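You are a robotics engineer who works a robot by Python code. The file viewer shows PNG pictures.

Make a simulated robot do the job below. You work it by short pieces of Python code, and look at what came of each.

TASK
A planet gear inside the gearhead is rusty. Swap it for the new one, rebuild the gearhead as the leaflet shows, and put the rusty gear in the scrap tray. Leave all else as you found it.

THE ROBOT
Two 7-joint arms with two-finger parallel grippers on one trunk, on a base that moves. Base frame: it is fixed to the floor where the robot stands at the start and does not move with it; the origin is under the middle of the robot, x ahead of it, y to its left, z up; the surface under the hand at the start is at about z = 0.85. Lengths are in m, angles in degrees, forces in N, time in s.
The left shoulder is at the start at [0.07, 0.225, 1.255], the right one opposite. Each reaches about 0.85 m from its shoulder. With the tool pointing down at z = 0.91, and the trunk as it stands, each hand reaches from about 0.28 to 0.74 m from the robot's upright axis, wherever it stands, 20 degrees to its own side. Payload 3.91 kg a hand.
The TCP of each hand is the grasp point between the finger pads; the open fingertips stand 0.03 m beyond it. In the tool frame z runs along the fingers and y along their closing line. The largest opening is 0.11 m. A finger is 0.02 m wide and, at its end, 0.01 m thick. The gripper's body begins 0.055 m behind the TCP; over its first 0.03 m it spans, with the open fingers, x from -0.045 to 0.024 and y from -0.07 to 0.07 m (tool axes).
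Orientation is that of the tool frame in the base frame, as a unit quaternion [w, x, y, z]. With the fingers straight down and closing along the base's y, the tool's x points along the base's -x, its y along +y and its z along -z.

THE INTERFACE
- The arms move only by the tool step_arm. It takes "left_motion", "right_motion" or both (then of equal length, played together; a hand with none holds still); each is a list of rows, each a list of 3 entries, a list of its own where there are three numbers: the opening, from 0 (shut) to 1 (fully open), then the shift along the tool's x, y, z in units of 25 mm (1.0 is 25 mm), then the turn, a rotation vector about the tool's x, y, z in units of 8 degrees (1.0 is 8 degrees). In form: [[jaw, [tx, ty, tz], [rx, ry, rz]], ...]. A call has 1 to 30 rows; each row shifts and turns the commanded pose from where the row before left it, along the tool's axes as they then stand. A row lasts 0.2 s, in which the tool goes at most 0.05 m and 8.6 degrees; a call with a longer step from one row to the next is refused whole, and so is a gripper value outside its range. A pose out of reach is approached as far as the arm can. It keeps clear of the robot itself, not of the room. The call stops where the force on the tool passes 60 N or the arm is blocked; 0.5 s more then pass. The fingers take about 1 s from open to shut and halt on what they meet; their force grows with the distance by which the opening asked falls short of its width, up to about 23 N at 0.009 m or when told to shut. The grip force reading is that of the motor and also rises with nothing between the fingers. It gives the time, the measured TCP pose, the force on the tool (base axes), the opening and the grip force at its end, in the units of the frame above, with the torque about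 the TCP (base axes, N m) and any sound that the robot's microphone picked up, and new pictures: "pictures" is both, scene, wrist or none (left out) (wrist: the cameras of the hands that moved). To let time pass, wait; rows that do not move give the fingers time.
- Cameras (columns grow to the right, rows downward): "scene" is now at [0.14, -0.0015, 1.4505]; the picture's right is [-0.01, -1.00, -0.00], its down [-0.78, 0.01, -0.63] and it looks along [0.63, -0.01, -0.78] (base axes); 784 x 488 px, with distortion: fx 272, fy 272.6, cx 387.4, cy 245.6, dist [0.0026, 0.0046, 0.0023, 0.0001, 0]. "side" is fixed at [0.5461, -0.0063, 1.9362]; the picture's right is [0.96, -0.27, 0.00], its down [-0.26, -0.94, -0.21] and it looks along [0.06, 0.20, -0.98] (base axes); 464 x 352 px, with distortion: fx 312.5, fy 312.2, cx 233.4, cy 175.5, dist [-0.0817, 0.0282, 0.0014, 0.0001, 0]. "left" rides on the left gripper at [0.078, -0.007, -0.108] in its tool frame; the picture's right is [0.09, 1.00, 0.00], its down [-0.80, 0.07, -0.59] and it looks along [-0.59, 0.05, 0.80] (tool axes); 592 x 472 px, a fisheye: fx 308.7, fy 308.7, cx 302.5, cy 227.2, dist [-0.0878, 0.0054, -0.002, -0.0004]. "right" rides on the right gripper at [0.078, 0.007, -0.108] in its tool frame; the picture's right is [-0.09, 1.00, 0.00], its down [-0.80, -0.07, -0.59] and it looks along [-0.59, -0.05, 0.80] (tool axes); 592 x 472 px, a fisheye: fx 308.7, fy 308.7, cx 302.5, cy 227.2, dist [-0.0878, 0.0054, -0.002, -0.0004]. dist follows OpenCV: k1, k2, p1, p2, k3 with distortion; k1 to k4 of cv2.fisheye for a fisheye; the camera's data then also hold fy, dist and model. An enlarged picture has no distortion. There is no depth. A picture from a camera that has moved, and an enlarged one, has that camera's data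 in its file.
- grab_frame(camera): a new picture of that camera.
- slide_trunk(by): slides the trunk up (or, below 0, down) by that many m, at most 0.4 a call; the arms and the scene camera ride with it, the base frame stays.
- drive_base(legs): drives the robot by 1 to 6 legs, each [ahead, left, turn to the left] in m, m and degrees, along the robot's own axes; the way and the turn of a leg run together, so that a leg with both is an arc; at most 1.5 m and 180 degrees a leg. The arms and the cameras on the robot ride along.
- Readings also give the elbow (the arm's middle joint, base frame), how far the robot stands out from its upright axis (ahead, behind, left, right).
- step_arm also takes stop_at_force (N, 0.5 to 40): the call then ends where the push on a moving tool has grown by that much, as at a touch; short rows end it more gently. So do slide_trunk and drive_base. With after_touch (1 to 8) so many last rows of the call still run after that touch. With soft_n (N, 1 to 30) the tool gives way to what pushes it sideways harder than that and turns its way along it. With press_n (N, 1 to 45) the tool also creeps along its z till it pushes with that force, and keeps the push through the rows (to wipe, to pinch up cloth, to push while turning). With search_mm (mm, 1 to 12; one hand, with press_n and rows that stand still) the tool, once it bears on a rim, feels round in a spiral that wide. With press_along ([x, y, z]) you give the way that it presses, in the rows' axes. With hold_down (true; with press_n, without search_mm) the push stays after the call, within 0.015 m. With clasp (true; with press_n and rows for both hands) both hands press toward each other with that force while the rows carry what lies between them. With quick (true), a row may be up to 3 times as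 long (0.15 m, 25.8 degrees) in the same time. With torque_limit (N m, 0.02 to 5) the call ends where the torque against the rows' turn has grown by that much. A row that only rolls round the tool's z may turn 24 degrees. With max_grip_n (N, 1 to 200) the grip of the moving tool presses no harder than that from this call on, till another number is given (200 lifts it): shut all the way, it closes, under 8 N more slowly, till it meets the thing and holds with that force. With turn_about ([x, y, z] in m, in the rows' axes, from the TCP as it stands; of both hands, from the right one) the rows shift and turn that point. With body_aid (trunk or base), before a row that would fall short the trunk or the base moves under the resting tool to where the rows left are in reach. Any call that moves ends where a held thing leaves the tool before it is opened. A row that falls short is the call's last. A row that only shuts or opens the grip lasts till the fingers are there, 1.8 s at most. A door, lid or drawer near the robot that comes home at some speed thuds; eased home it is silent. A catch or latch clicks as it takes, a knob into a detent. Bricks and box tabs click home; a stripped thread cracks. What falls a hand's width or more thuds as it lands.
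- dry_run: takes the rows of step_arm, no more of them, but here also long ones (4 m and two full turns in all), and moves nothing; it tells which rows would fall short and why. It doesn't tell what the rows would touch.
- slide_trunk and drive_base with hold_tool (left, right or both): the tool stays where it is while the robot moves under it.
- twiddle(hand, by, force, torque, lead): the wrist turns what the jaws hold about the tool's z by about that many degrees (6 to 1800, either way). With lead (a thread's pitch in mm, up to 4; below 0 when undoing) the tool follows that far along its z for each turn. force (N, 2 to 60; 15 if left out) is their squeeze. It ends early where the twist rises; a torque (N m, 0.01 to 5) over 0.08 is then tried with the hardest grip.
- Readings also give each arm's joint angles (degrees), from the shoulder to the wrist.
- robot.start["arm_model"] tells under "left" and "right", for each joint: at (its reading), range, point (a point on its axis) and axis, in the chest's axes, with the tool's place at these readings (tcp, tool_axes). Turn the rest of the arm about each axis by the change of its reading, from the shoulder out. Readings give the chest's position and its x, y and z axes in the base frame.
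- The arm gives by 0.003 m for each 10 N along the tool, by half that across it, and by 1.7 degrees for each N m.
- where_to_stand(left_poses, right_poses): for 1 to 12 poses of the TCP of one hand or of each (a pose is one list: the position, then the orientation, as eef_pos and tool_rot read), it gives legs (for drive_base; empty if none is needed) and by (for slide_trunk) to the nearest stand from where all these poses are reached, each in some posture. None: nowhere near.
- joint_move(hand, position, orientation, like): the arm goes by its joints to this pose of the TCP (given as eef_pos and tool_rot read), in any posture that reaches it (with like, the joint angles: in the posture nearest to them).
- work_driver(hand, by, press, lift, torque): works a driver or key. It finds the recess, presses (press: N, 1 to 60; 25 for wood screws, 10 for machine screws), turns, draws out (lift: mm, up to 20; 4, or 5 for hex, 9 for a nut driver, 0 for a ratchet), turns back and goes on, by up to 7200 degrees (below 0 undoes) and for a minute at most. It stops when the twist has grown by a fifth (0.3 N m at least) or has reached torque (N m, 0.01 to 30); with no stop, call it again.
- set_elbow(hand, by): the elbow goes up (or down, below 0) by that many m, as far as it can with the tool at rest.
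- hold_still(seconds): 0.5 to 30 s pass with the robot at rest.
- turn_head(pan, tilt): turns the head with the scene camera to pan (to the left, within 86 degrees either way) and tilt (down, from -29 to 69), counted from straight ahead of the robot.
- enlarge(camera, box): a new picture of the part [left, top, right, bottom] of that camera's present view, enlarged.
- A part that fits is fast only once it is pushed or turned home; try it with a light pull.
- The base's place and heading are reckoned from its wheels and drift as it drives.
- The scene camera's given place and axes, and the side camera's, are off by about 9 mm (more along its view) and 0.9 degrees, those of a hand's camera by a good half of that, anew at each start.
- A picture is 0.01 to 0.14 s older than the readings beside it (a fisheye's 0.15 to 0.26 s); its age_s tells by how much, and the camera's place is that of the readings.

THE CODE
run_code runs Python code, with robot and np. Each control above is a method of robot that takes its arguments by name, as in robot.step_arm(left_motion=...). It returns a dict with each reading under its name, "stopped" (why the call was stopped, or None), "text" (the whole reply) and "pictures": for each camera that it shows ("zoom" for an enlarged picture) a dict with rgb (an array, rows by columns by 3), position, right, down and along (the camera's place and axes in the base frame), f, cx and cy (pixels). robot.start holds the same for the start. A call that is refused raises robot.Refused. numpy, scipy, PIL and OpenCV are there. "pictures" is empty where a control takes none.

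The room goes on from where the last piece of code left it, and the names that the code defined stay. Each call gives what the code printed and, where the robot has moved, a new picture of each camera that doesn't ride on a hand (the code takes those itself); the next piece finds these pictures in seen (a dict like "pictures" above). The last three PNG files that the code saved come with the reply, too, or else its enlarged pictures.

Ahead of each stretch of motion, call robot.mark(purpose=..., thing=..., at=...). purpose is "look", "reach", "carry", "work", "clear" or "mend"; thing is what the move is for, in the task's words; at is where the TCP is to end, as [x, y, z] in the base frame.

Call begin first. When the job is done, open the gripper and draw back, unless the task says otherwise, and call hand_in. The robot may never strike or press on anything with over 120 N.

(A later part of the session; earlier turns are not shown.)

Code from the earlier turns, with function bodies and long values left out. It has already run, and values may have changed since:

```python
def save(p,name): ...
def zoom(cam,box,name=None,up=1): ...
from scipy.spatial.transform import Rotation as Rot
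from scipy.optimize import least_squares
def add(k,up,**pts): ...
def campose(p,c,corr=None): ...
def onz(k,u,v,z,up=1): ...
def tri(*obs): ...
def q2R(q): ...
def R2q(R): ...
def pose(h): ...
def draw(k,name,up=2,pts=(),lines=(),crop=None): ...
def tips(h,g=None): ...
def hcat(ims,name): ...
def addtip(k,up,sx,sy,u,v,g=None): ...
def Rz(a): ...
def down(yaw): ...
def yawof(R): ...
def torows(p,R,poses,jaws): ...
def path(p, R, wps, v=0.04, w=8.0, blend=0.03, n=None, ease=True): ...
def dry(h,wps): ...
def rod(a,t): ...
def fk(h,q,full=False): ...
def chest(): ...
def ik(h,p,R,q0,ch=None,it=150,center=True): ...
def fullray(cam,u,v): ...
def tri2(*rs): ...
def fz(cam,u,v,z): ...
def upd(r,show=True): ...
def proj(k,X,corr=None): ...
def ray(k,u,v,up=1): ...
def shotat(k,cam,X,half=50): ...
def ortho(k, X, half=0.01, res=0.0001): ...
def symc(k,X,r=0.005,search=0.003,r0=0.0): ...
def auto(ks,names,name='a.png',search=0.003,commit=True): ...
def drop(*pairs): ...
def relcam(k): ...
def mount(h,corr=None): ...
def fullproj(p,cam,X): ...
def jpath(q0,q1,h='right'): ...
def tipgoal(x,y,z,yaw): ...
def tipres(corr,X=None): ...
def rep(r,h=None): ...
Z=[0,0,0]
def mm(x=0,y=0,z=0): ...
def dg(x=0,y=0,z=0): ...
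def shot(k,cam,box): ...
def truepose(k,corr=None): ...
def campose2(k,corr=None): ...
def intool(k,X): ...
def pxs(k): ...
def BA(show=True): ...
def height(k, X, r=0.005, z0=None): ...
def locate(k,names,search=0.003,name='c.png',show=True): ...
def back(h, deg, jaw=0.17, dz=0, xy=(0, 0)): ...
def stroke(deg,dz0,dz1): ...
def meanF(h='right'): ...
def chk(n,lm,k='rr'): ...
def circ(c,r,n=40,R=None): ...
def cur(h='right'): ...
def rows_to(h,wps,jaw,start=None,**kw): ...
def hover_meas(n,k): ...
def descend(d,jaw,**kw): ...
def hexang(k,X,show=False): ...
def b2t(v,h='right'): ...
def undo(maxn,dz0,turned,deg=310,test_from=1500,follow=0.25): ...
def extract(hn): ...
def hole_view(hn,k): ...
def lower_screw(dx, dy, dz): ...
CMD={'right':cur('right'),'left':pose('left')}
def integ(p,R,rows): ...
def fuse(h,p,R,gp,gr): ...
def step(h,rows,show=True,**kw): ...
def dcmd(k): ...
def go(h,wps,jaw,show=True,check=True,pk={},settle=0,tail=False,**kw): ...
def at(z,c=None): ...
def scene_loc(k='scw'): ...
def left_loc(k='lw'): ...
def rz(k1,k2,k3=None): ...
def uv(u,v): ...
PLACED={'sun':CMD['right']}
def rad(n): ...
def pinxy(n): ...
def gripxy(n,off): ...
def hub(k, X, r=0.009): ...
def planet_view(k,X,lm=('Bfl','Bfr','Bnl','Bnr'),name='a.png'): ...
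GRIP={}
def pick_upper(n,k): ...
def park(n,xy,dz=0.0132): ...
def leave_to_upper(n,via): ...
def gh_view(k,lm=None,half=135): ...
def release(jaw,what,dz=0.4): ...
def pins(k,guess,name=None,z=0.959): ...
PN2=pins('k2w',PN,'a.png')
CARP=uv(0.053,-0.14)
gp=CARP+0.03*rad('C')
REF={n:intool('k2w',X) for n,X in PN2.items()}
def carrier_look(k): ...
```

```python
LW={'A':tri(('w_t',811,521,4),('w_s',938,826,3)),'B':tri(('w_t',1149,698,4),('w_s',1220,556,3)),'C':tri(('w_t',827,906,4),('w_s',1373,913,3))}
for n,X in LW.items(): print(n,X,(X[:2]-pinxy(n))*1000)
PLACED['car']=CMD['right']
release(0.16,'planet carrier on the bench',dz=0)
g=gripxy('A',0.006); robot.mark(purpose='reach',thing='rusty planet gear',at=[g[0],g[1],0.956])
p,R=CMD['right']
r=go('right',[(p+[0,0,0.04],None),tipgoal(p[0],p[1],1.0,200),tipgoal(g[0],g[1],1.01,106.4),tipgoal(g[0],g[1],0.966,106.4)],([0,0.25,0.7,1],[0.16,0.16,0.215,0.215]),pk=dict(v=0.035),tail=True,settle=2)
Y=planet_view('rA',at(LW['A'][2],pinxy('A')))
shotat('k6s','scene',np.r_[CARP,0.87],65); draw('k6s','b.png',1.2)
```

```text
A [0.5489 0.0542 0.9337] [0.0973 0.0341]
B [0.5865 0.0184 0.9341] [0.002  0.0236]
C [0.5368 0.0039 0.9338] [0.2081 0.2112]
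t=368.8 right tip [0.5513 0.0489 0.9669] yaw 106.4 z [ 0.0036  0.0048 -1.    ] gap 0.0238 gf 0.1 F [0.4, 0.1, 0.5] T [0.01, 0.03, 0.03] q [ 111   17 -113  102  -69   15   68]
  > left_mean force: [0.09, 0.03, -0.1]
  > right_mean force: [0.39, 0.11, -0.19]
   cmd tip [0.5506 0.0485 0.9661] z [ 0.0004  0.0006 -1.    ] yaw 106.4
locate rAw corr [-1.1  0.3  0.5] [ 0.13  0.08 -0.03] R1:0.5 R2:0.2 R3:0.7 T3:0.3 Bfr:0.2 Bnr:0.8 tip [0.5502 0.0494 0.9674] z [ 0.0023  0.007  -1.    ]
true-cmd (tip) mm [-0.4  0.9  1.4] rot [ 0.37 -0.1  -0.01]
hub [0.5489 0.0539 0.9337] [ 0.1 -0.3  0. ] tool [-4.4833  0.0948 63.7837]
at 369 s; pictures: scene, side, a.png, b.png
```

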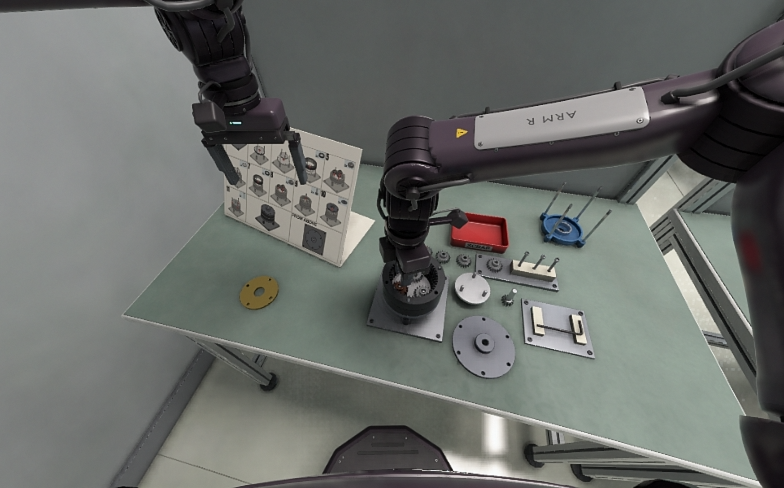

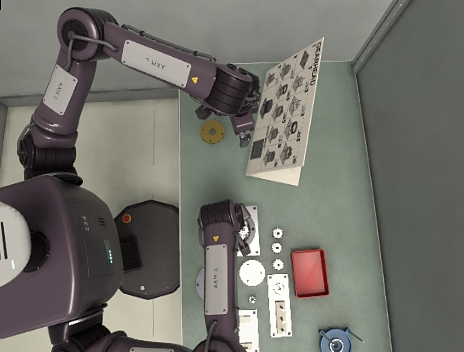

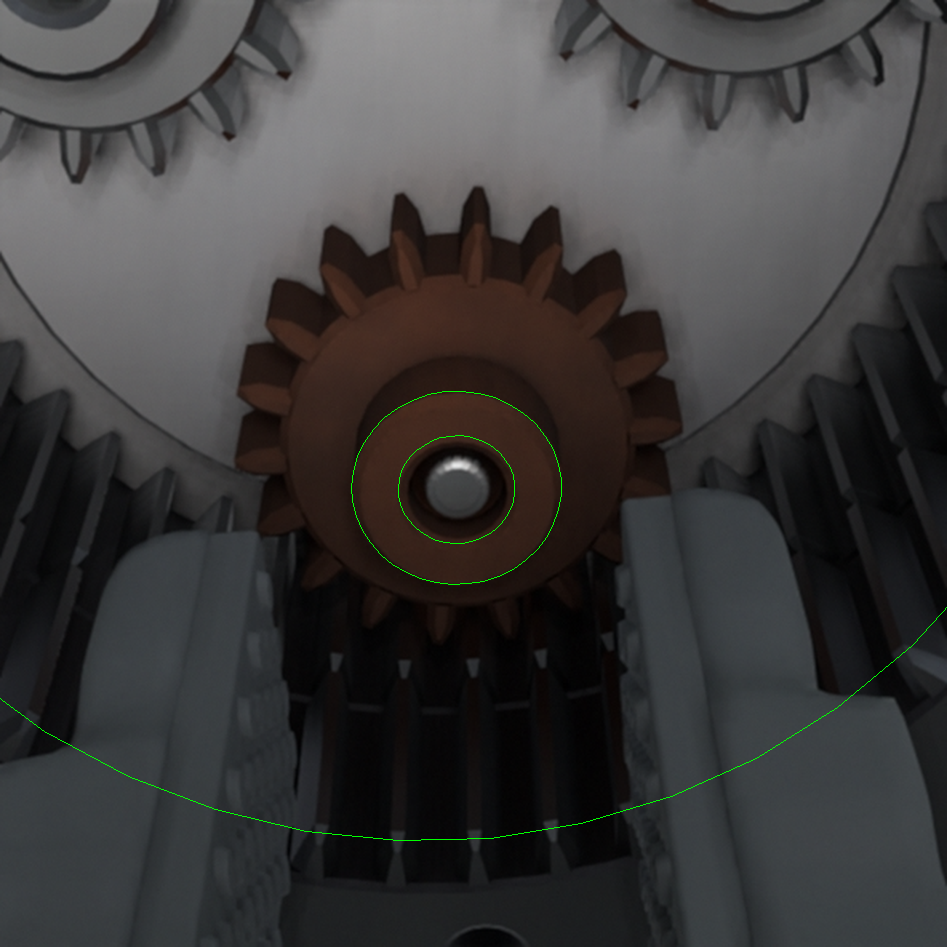

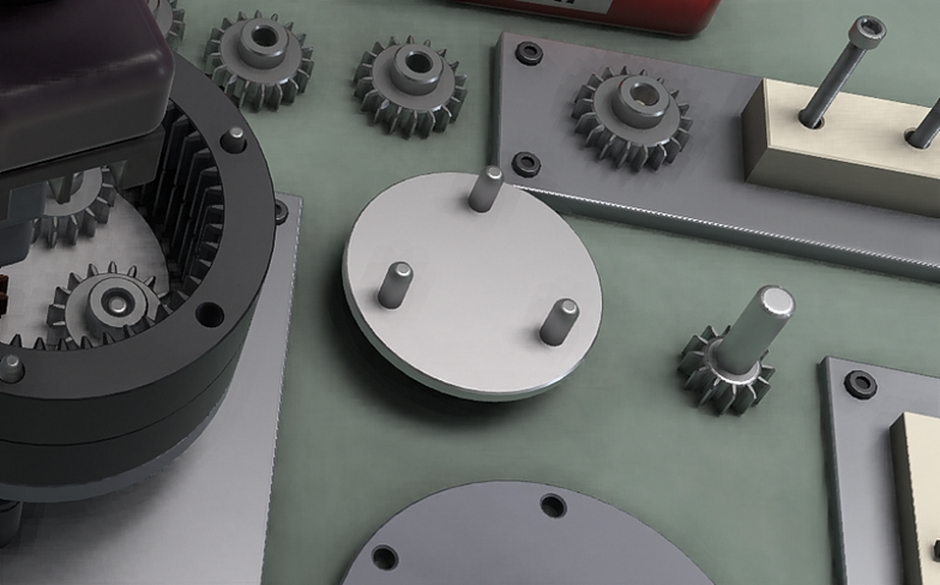

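```python
fuse('right',*truepose('rAw'),0.5,0.4)
r=go('right',[tipgoal(g[0],g[1],0.9268,106.4)],0.215,pk=dict(v=0.005),stop_at_force=4,settle=1)
Y=planet_view('rB',at(0.934,pinxy('A')),name='b.png')
if not r['stopped']:
    r=step('right',[[0,Z,Z]]*2)
    Y=planet_view('rC',at(0.934,pinxy('A'))); GRIP['rust']=(truepose('rC'),intool('rC',Y))
```

```text
t=371.3 right tip [0.551  0.0469 0.9294] yaw 106.4 z [-0.0008 -0.0044 -1.    ] gap 0.0238 gf 0.0 F [-0.2, 0.4, 0.4] T [0.04, 0.03, 0.01] q [ 106   15 -116  101  -67   11   68]
   cmd tip [0.5506 0.0483 0.927 ] z [-0.0001 -0.0005 -1.    ] yaw 106.4
locate rBw corr [-1.8  0.1 -1.4] [ 0.1  -0.02  0.01] R1:19.4 R2:0.2 R3:0.7 T3:0.5 Bnr:0.6 tip [0.5492 0.047  0.928 ] z [-0.0004 -0.0026 -1.    ]
true-cmd (tip) mm [-1.4 -1.2  1. ] rot [-0.12  0.02  0.03]
hub [0.5489 0.0537 0.934 ] [ 0.1 -0.5  0. ] tool [-6.4014 -1.6474 24.0107]
t=372.2 right tip [0.5504 0.0481 0.9283] yaw 106.6 z [-0.0008 -0.0044 -1.    ] gap 0.0161 gf 22.8 F [-0.2, -0.3, 0.7] T [0.05, -0.02, -0.01] q [ 106   15 -116  100  -67   11   68]
  > left_mean force: [-0.2, 0.18, -0.01]
  > right_mean force: [0.36, 0.33, -0.07]
   cmd tip [0.5505 0.0483 0.9271] z [-0.0002 -0.001  -1.    ] yaw 106.4
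locate rCw corr [-0.6 -0.5 -0.2] [ 0.12  0.01 -0.1 ] R1:19.6 R2:0.8 R3:0.7 T3:0.5 Bnr:0.8 tip [0.5497 0.0476 0.9281] z [-0.001  -0.0023 -1.    ]
true-cmd (tip) mm [-0.8 -0.7  1. ] rot [-0.08  0.05  0.05]
hub [0.548  0.0536 0.934 ] [-0.8  -0.55  0.  ] tool [-6.2462 -0.0624 24.0697]
at 372 s; pictures: scene, side, b.png, a.png
```

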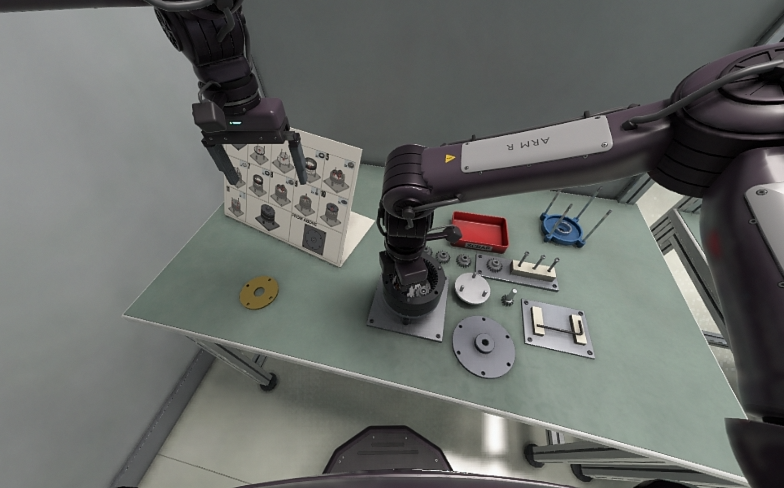

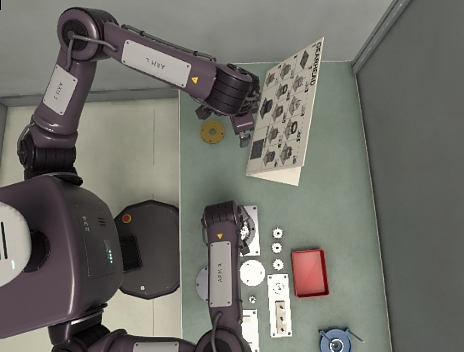

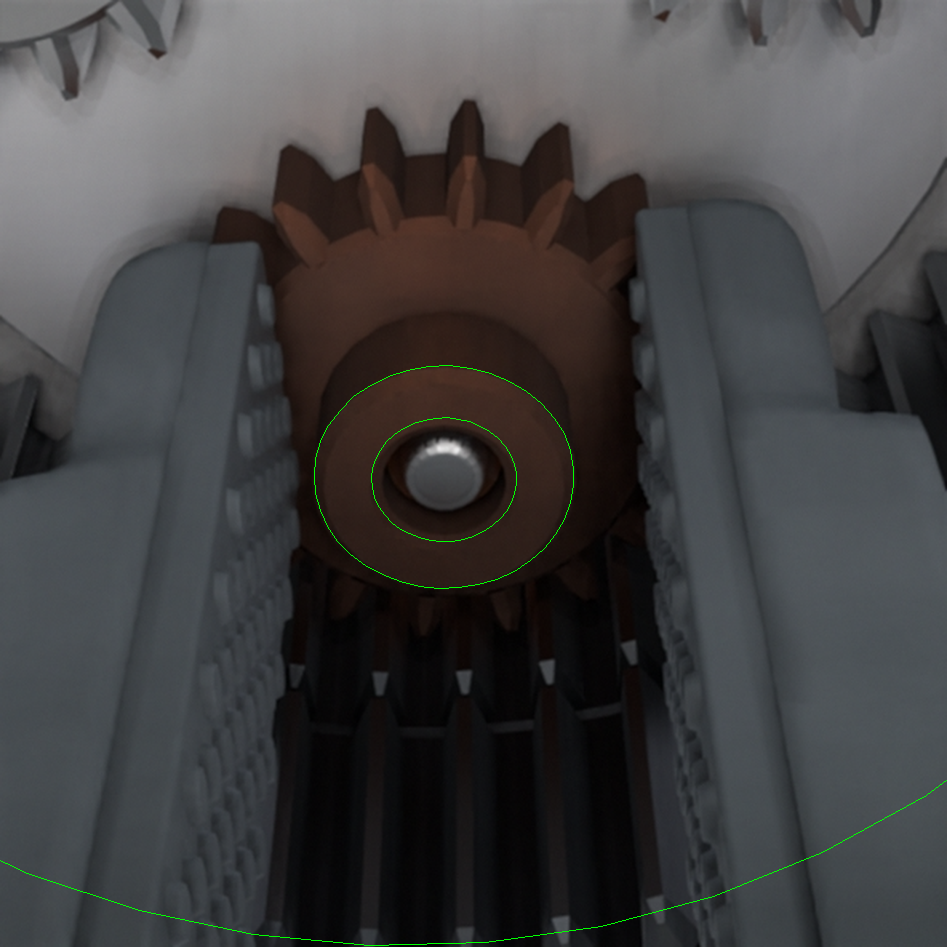

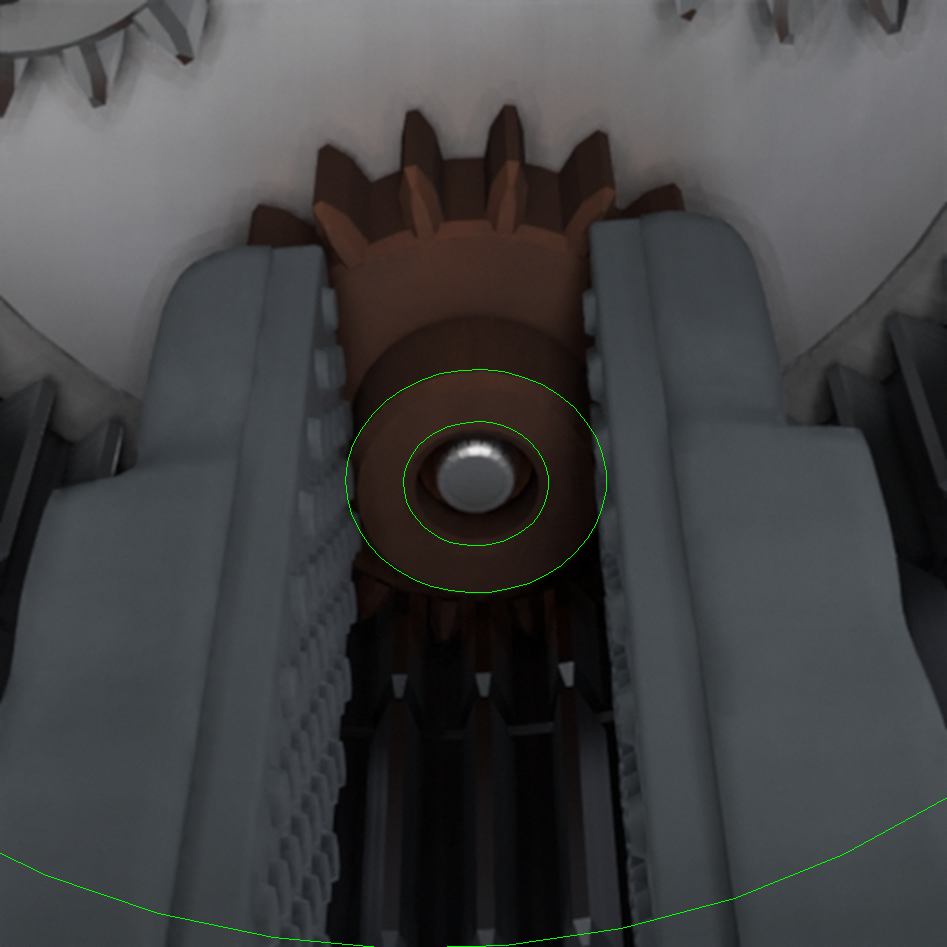

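```python
TR=np.array([0.745,-0.168])
robot.mark(purpose='carry',thing='rusty planet gear to the scrap tray',at=[TR[0],TR[1],0.897])
r=step('right',[[0,mm(z=-a),Z] for a in(1.5,2.5,3,3,3,4,5,5,5,5,5,5,5,5,5,4)],stop_at_force=5)
shotat('rD','right',pose('right')[0]+[0,0,-0.03],75); draw('rD','a.png',1.2)
shotat('tray_t','side',[0.75,-0.17,0.87],39)
Ls=[circ(np.r_[TR,0.853],0.02),circ(np.r_[TR,0.885],0.03)]
draw('tray_t','b.png',2,lines=Ls)
for yaw in(106.4,140,166.4): print(yaw,dry('right',[tipgoal(0.56,0.04,0.995,106.4),tipgoal(TR[0],TR[1],0.99,yaw),tipgoal(TR[0],TR[1],0.865,yaw)])['text'])
```

```text
t=376.0 right tip [0.5509 0.0472 0.9903] yaw 106.6 z [-0.0008 -0.0044 -1.    ] gap 0.0 gf 16.3 F [0.0, 0.7, 0.4] T [-0.01, -0.02, 0.0] q [ 113   17 -111  102  -72   18   68]
  > stopped in row 16 (right hand): the held thing left the tool; the commanded pose is now the measured one
   cmd tip [0.5505 0.0483 0.9903] z [-0.0002 -0.001  -1.    ] yaw 106.4
106.4 every row is in reach
140 every row is in reach
166.4 every row is in reach
at 376 s; pictures: scene, side, a.png, b.png
```

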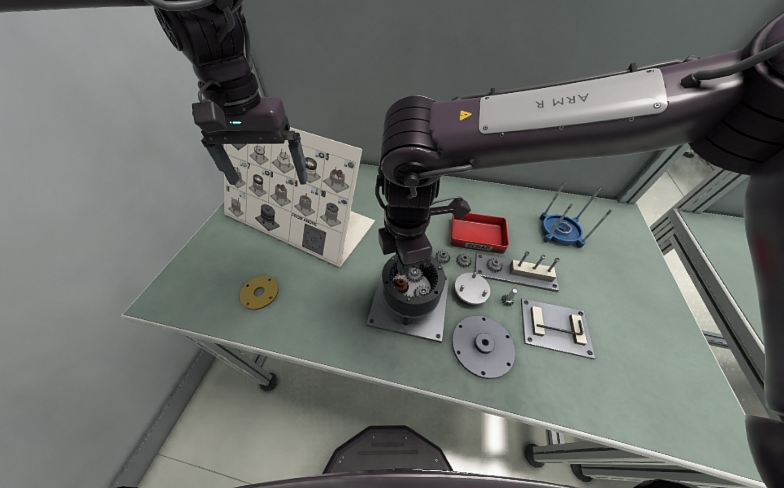

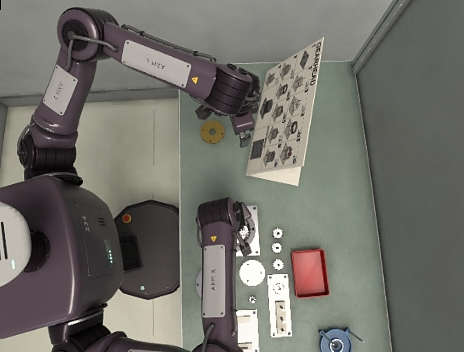

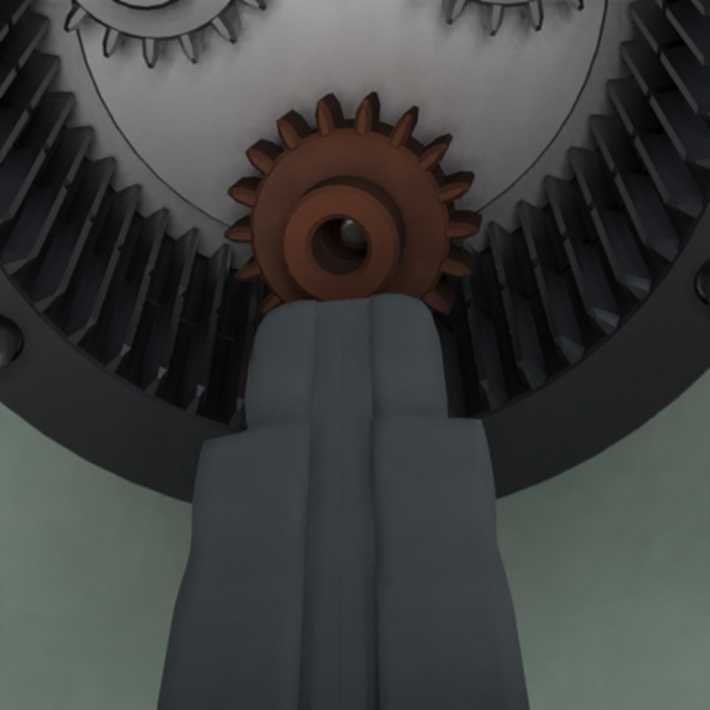

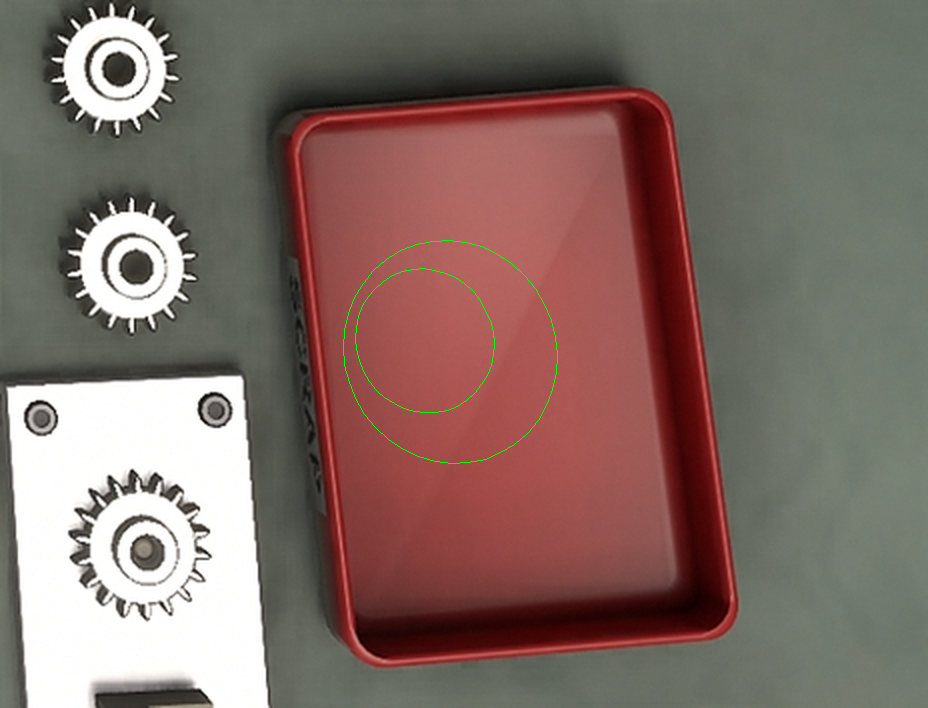

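```python
CMD['right']=pose('right')
gh_view('rEw'); CMD['right']=truepose('rEw'); scene_loc(); left_loc()
X=at(0.94,pinxy('A'))
shotat('rE','right',X,50); shotat('rEs','scene',X,65); shotat('rEl','left',X,40)
draw('rE','a.png',2); draw('rEs','b.png',4,crop=(1100,600,2100,1400)); draw('rEl','c.png',4,crop=(1100,1200,2100,2200))
```

```text
locate rEw corr [-0.4  0.7  0.2] [ 0.07  0.   -0.1 ] R1:5.4 R2:0.2 R3:0.5 T3:0.3 Bfr:0.2 Bnr:0.9 tip [0.5505 0.0479 0.9905] z [-0.0008 -0.0032 -1.    ]
true-cmd (tip) mm [-0.4  0.7  0.2] rot [ 0.07  0.   -0.1 ]
locate scw corr [-0.1 -0.  -0.1] [-0.01  0.04  0.04] Bnl:0.4 Bnr:0.2 Hnl:0.1 Hfl:0.2 Hnr:0.1 Kfl:0.1
locate lw corr [-0.6  0.4  0.2] [ 0.01  0.09 -0.07] Bnl:0.4 Bnr:0.0 Bfl:0.3 Hnl:8.3 Hfl:0.5 Kfl:6.9 tip [0.6415 0.2863 1.1414] z [-0.0056  0.0002 -1.    ]
at 376 s; pictures: a.png, b.png, c.png
```

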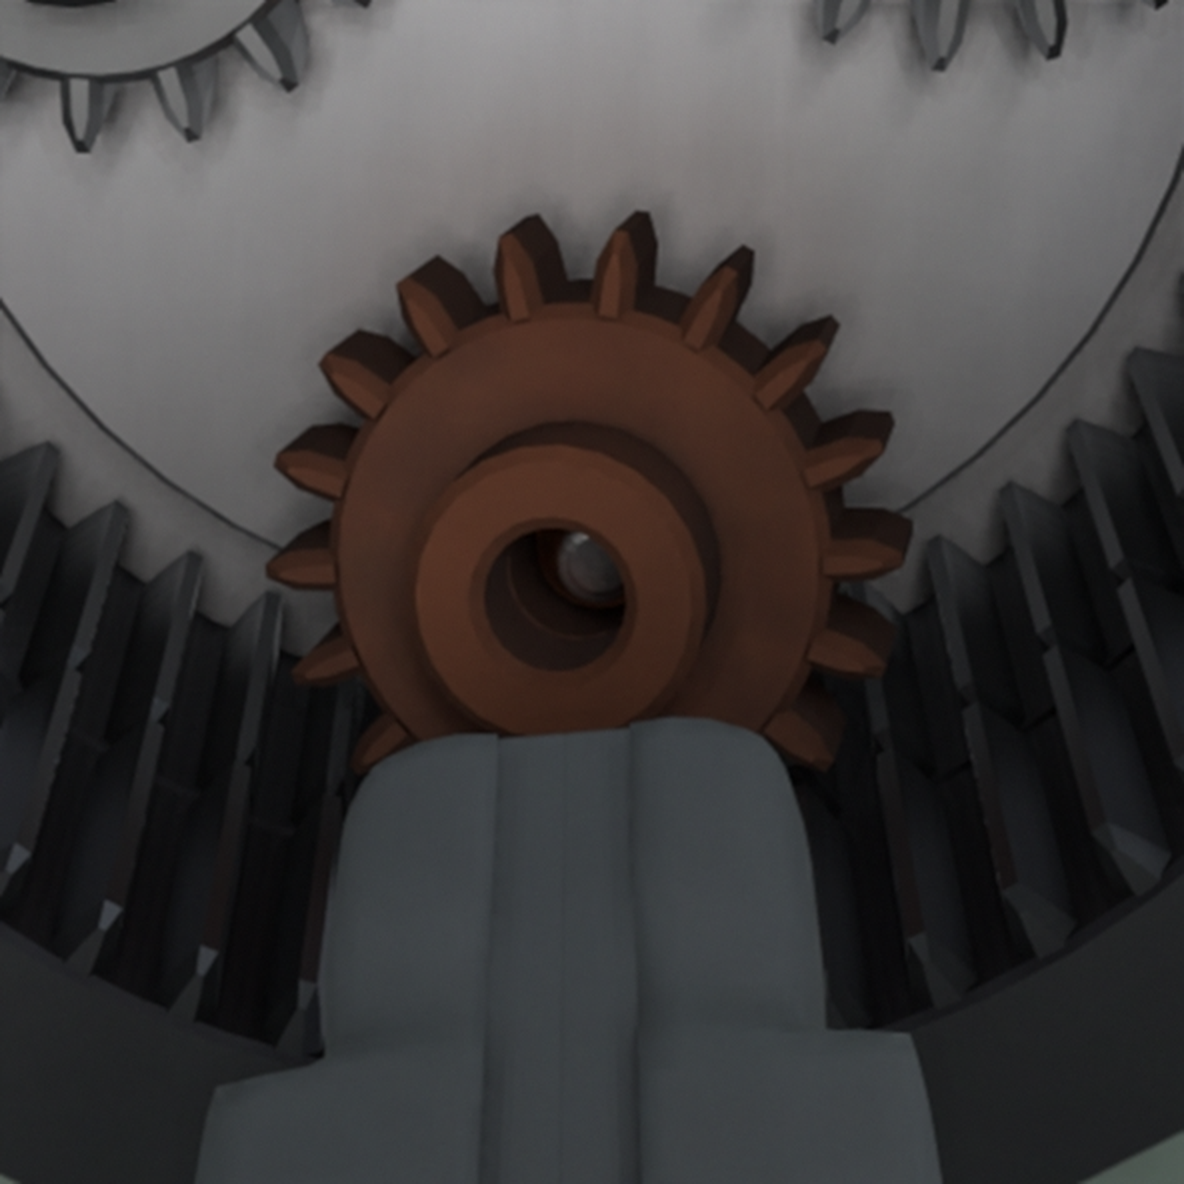

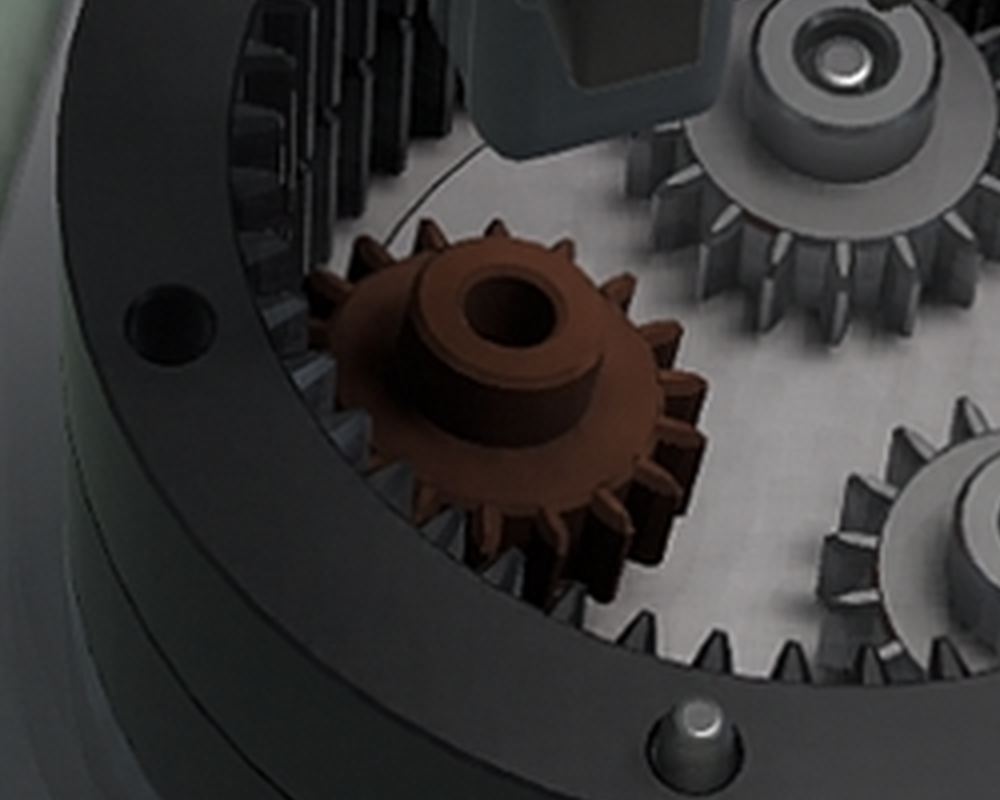

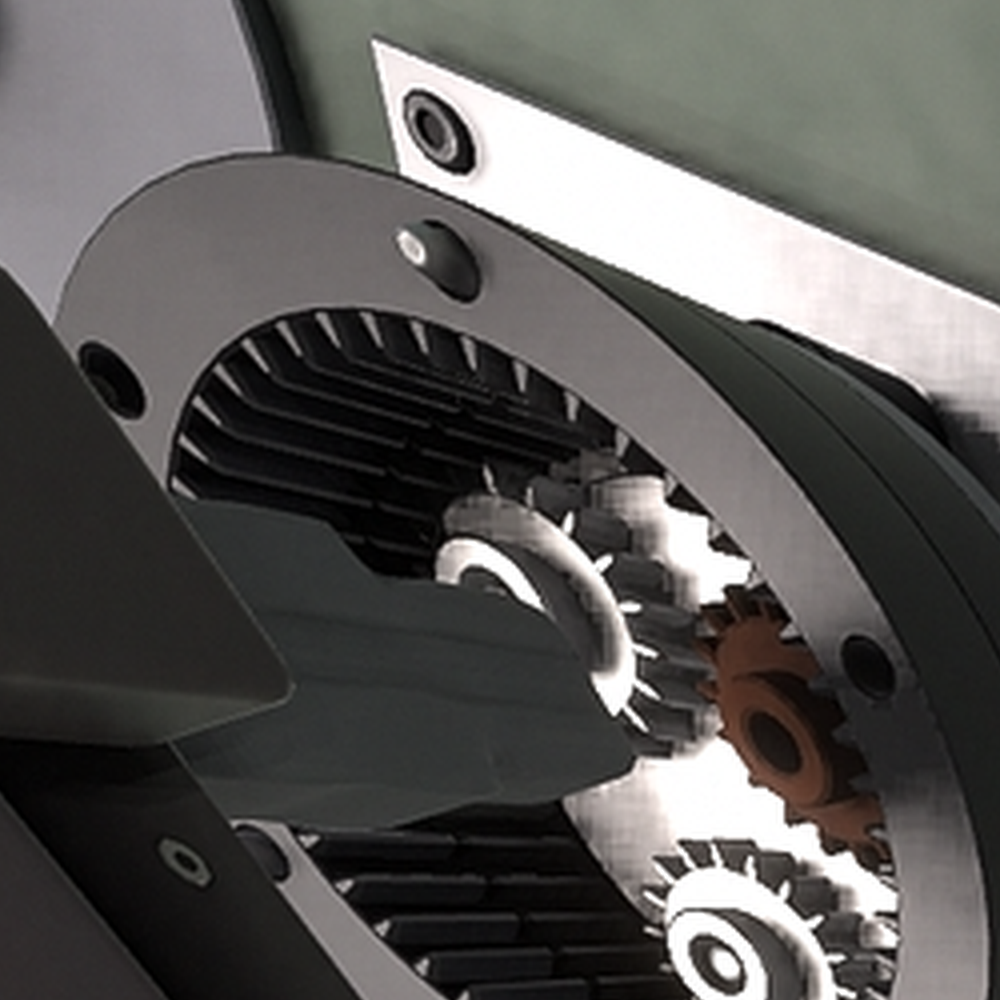

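```python
Hc=tri(('rE',557,594,2),('rEs',1612,910,4),('rEl',1876,1942,4)); print(Hc,(Hc[:2]-pinxy('A'))*1000)
# points on the gear face's edge circle
edge=[('rE',2,[(335,550),(352,455),(400,378),(480,322),(570,303),(660,318),(740,362),(800,440),(830,540),(820,630),(785,705),(345,640),(385,712)]),
      ('rEs',4,[(1100+a,600+b) for a,b in[(332,335),(360,290),(400,262),(595,305),(640,345),(663,405),(645,455),(600,495),(545,515),(490,510),(430,490)]])]
def fitgear(Hc,edge):
    def res(x):
        n=Rot.from_rotvec([x[0],x[1],0]).apply([0,0,1]); c=Hc-n*x[3]; r=[]
        for k,up,pts in edge:
            for u,v in pts:
                o,d=ray(k,u,v,up); X=o+d*((c-o)@n)/(d@n); r.append(np.linalg.norm(X-c)-x[2])
        return np.r_[r,(x[3]-0.0085)*0.5]*1e4
    s=least_squares(res,[0,0,0.015,0.0085]); return s.x,s.fun
x,f=fitgear(Hc,edge); n=Rot.from_rotvec([x[0],x[1],0]).apply([0,0,1]); print(x,f.round(1),n,'tilt',np.degrees(np.arccos(n[2])),'dir',np.degrees(np.arctan2(n[1],n[0])))
Rg=Rot.from_rotvec([x[0],x[1],0]).as_matrix()
Ls=[circ(Hc,0.0082,R=Rg),circ(Hc,0.0049,R=Rg),circ(Hc-n*x[3],0.009,R=Rg),circ(Hc-n*x[3],x[2],R=Rg),circ(Hc-n*0.0205,0.0195,R=Rg),circ(Hc-n*0.0205,0.004,R=Rg),circ(at(0.932,pinxy('A')),0.0022)]
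hcat([draw('rE',None,1.4,lines=Ls),draw('rEs',None,4,lines=Ls,crop=(1300,700,1900,1300))],'a.png'); print(Hc-n*0.0205)
```

```text
[0.5517 0.0513 0.9453] [ 2.8893 -2.8724]
[0.1702 0.2258 0.0153 0.009 ] [-0.   0.8  1.3  1.1  0.9  1.2  2.9  1.7  1.4 -0.6 -1.7  3.3  2.3 -6.  -3.6  2.9 -5.4  0.1  1.9 -2.5 -1.8  3.6 -0.3 -3.4  2.4] [ 0.2228 -0.1679  0.9603] tilt 16.20002787501364 dir -37.0046975418752
[0.5471 0.0547 0.9256]
at 376 s; pictures: a.png
```

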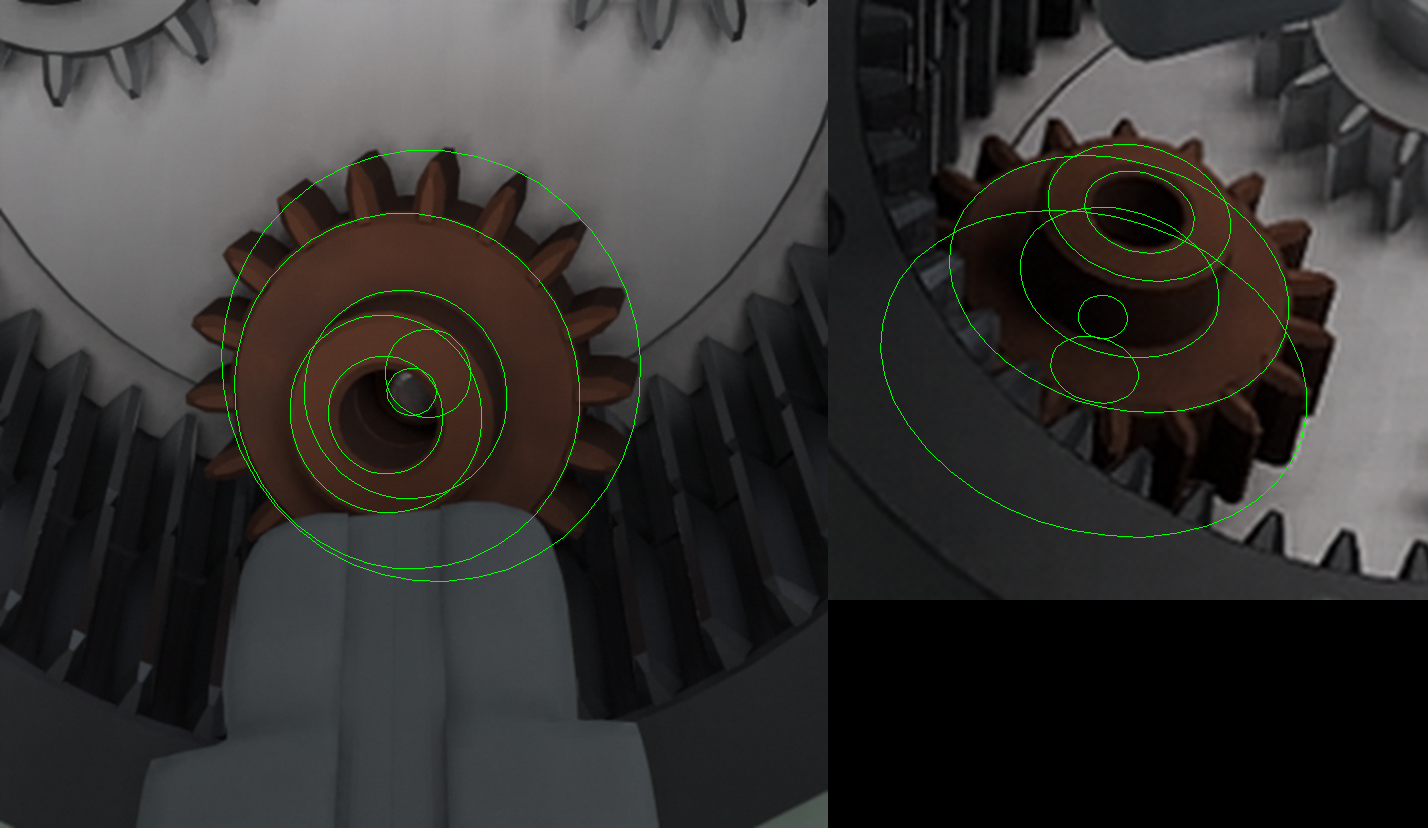

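```python
n=np.array([0.18,-0.125,1.0]); n/=np.linalg.norm(n)
ax=np.cross([0,0,1],n); Rt=Rot.from_rotvec(ax/np.linalg.norm(ax)*np.arccos(n[2])).as_matrix()@down(105)
def tcp_for(X,R,xt): return np.array(X)-R@np.array(xt)
robot.mark(purpose='mend',thing='rusty planet gear',at=tcp_for(Hc,Rt,[-0.0015,0,0.0225]).tolist())
r=go('right',[(tcp_for(Hc,Rt,[-0.0015,0,0.056]),Rt),(tcp_for(Hc,Rt,[-0.0015,0,0.035]),Rt)],0.225,pk=dict(v=0.007,w=3,blend=0.01),settle=2,stop_at_force=4)
gh_view('rFw'); shotat('rF','right',Hc,60); print(intool('rF',Hc)*1000)
draw('rF','a.png',1.6,lines=[circ(Hc,0.0082,R=Rg),circ(Hc,0.0049,R=Rg)])
```

```text
t=378.6 right tip [0.552  0.0498 0.9512] yaw 104.4 z [-0.1749  0.1216 -0.9771] gap 0.0252 gf 0.1 F [-1.3, -0.1, -0.2] T [-0.03, 0.01, -0.01] q [ 105   20 -113   95  -67   24   61]
  > left_mean force: [0.07, 0.48, 0.39]
  > right_mean force: [0.09, 0.27, -0.39]
   cmd tip [0.5529 0.0493 0.95  ] z [-0.1757  0.122  -0.9768] yaw 104.3
locate rFw corr [ 0.4 -1.7 -1.3] [ 0.14  0.02 -0.02] R1:1.3 R2:1.2 R3:3.4 T3:1.0 Bnr:0.2 tip [0.5523 0.0483 0.9499] z [-0.1751  0.1241 -0.9767]
true-cmd (tip) mm [-0.5 -1.  -0.1] rot [ 0.12 -0.04  0.02]
[-2.2862 -0.8397 34.996 ]
at 379 s; pictures: scene, side, a.png
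```

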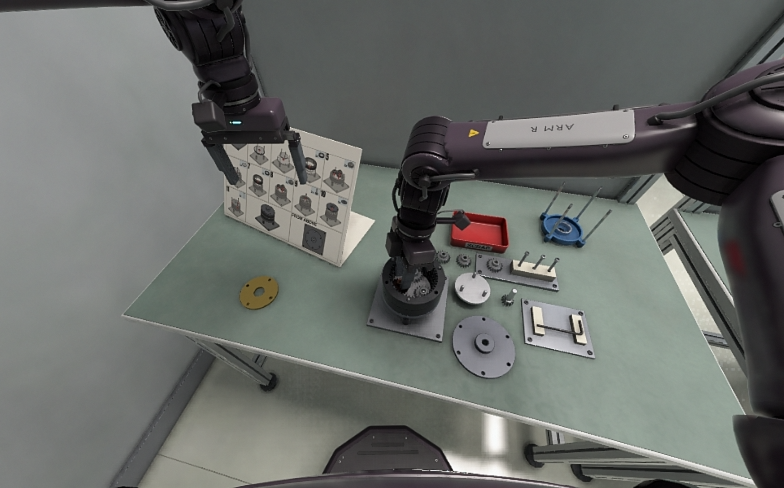

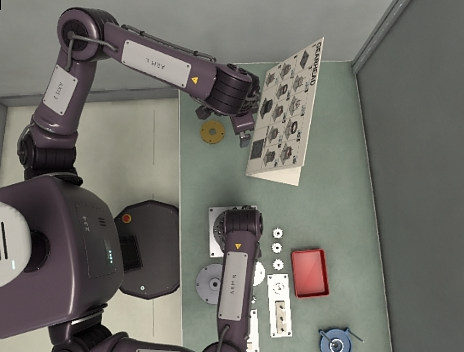

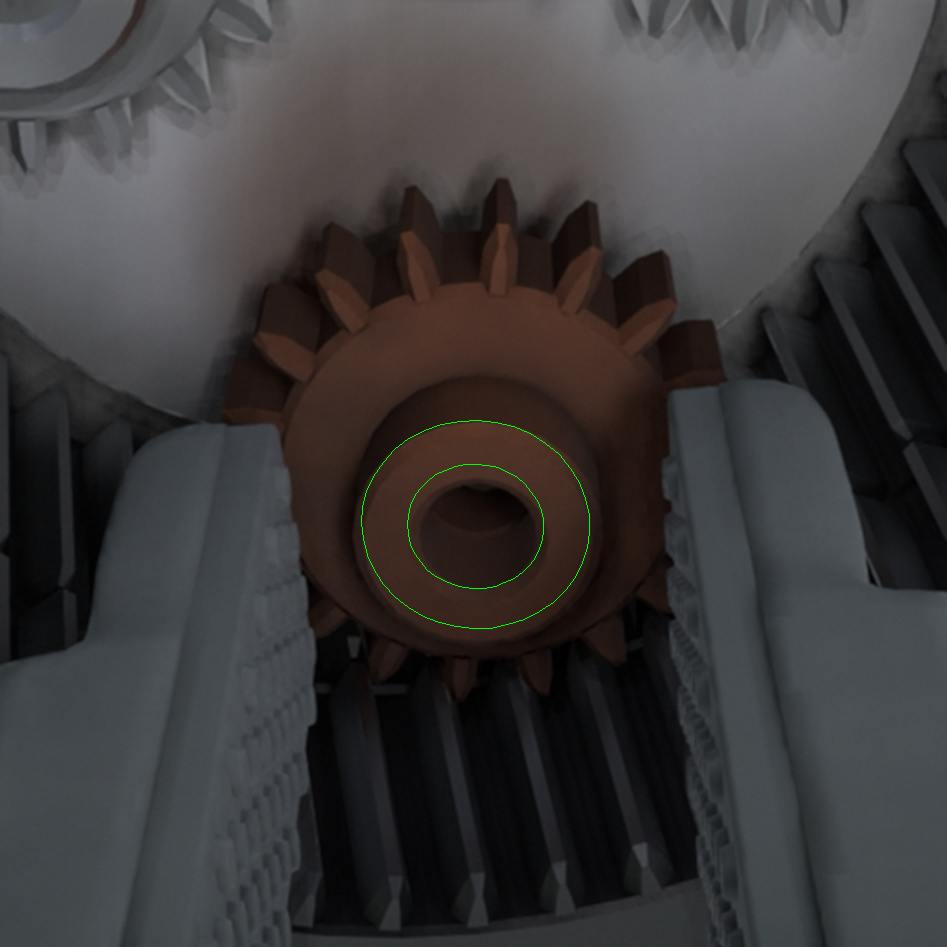

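```python
r=step('right',[[0.225,mm(-0.6,-0.5,3),Z],[0.225,mm(-0.3,0,3),Z],[0.225,mm(z=3),Z],[0.225,mm(z=2),Z],[0.225,mm(z=1.3),Z],[0.225,mm(z=0.8),Z],[0.225,Z,Z]],stop_at_force=2.5)
shotat('rG0','right',Hc,60)
r=step('right',[[0,Z,Z]]*2)
shotat('rG','right',Hc,60); hcat([draw('rG0',None,1.3),draw('rG',None,1.3)],'a.png')
```

```text
t=380.4 right tip [0.5523 0.051  0.9389] yaw 104.4 z [-0.1749  0.1216 -0.9771] gap 0.0252 gf 0.1 F [0.2, 0.0, 1.1] T [0.03, -0.01, 0.0] q [ 104   19 -113   94  -66   23   61]
  > stopped in row 6 (right hand): the force on the tool changed by as much as was asked; the commanded pose now lies on the row's line, as far along as the tool got
   cmd tip [0.5512 0.0517 0.9392] z [-0.1757  0.122  -0.9768] yaw 104.3
t=381.3 right tip [0.5516 0.0512 0.9387] yaw 104.5 z [-0.179   0.1193 -0.9766] gap 0.0163 gf 22.1 F [-2.6, -1.4, 1.9] T [-0.03, 0.08, 0.07] q [ 104   19 -113   94  -66   23   60]
  > left_mean force: [-0.08, 0.0, -0.23]
  > right_mean force: [-1.32, -0.34, 1.23]
   cmd tip [0.5512 0.0517 0.9392] z [-0.1757  0.122  -0.9768] yaw 104.3
at 381 s; pictures: scene, side, a.png
```

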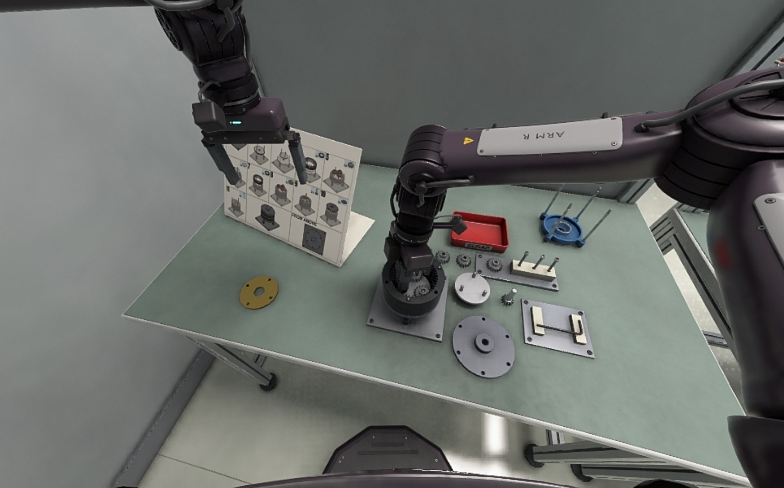

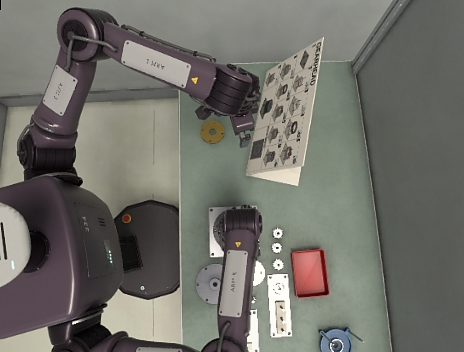

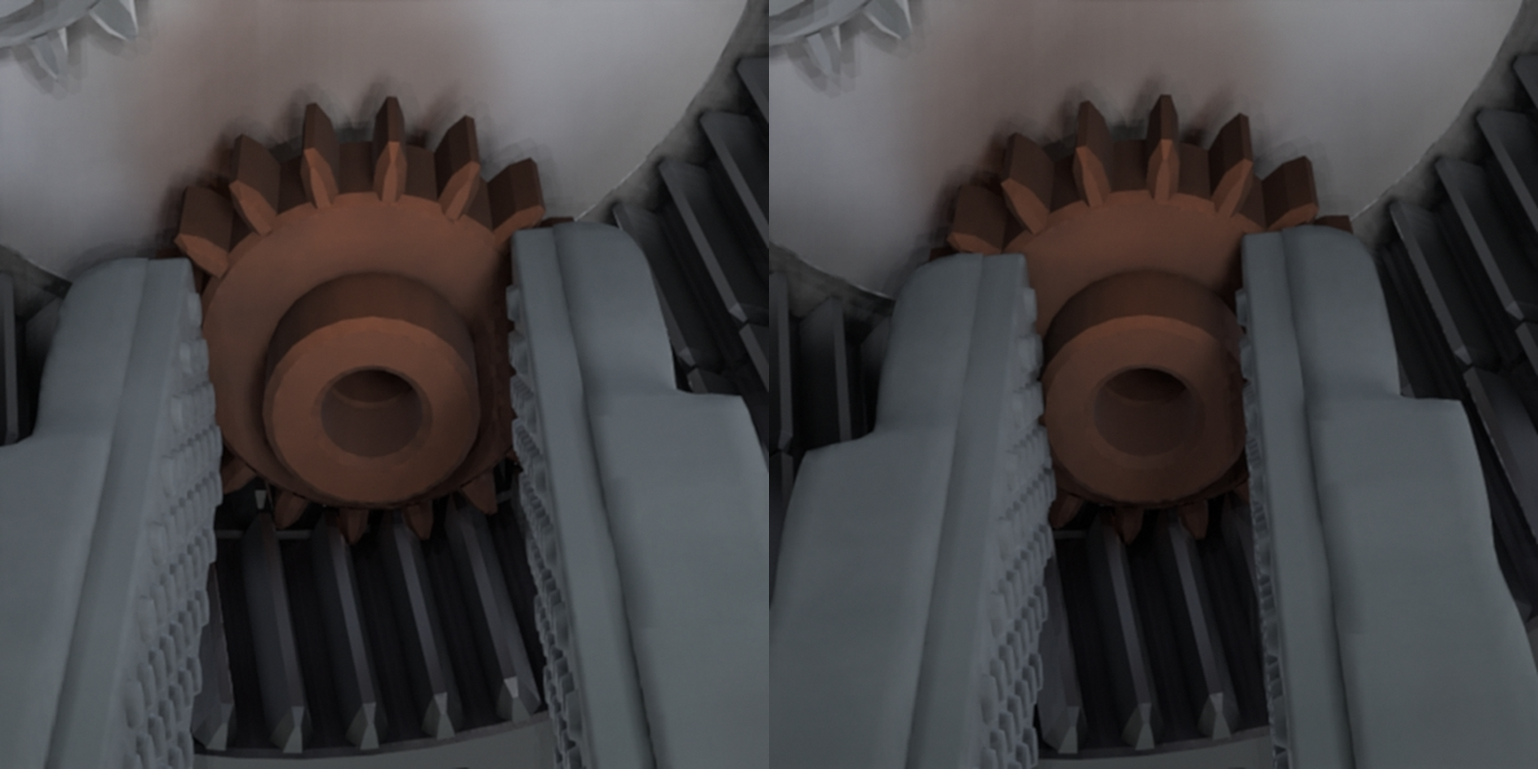

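```python
r=step('right',[[0,mm(z=-a),Z] for a in(1,1.5,2,2,2,2,2)]+[[0,mm(x=0.8,z=-2),Z]]*2+[[0,Z,Z]],stop_at_force=4)
shotat('rH','right',pose('right')[0]+pose('right')[1][:,2]*0.023,60); shotat('rHs','scene',at(0.95),65); hcat([draw('rH',None,1.3),draw('rHs',None,1.4)],'a.png')
```

```text
t=382.7 right tip [0.5515 0.051  0.9396] yaw 104.5 z [-0.1778  0.1211 -0.9766] gap 0.0163 gf 23.2 F [-1.5, 0.0, -0.3] T [0.03, 0.06, 0.01] q [ 104   19 -113   94  -66   23   60]
  > stopped in row 4 (right hand): the force on the tool changed by as much as was asked; the commanded pose now lies on the row's line, as far along as the tool got
   cmd tip [0.5513 0.0516 0.9397] z [-0.1757  0.122  -0.9768] yaw 104.3
at 383 s; pictures: scene, side, a.png
```

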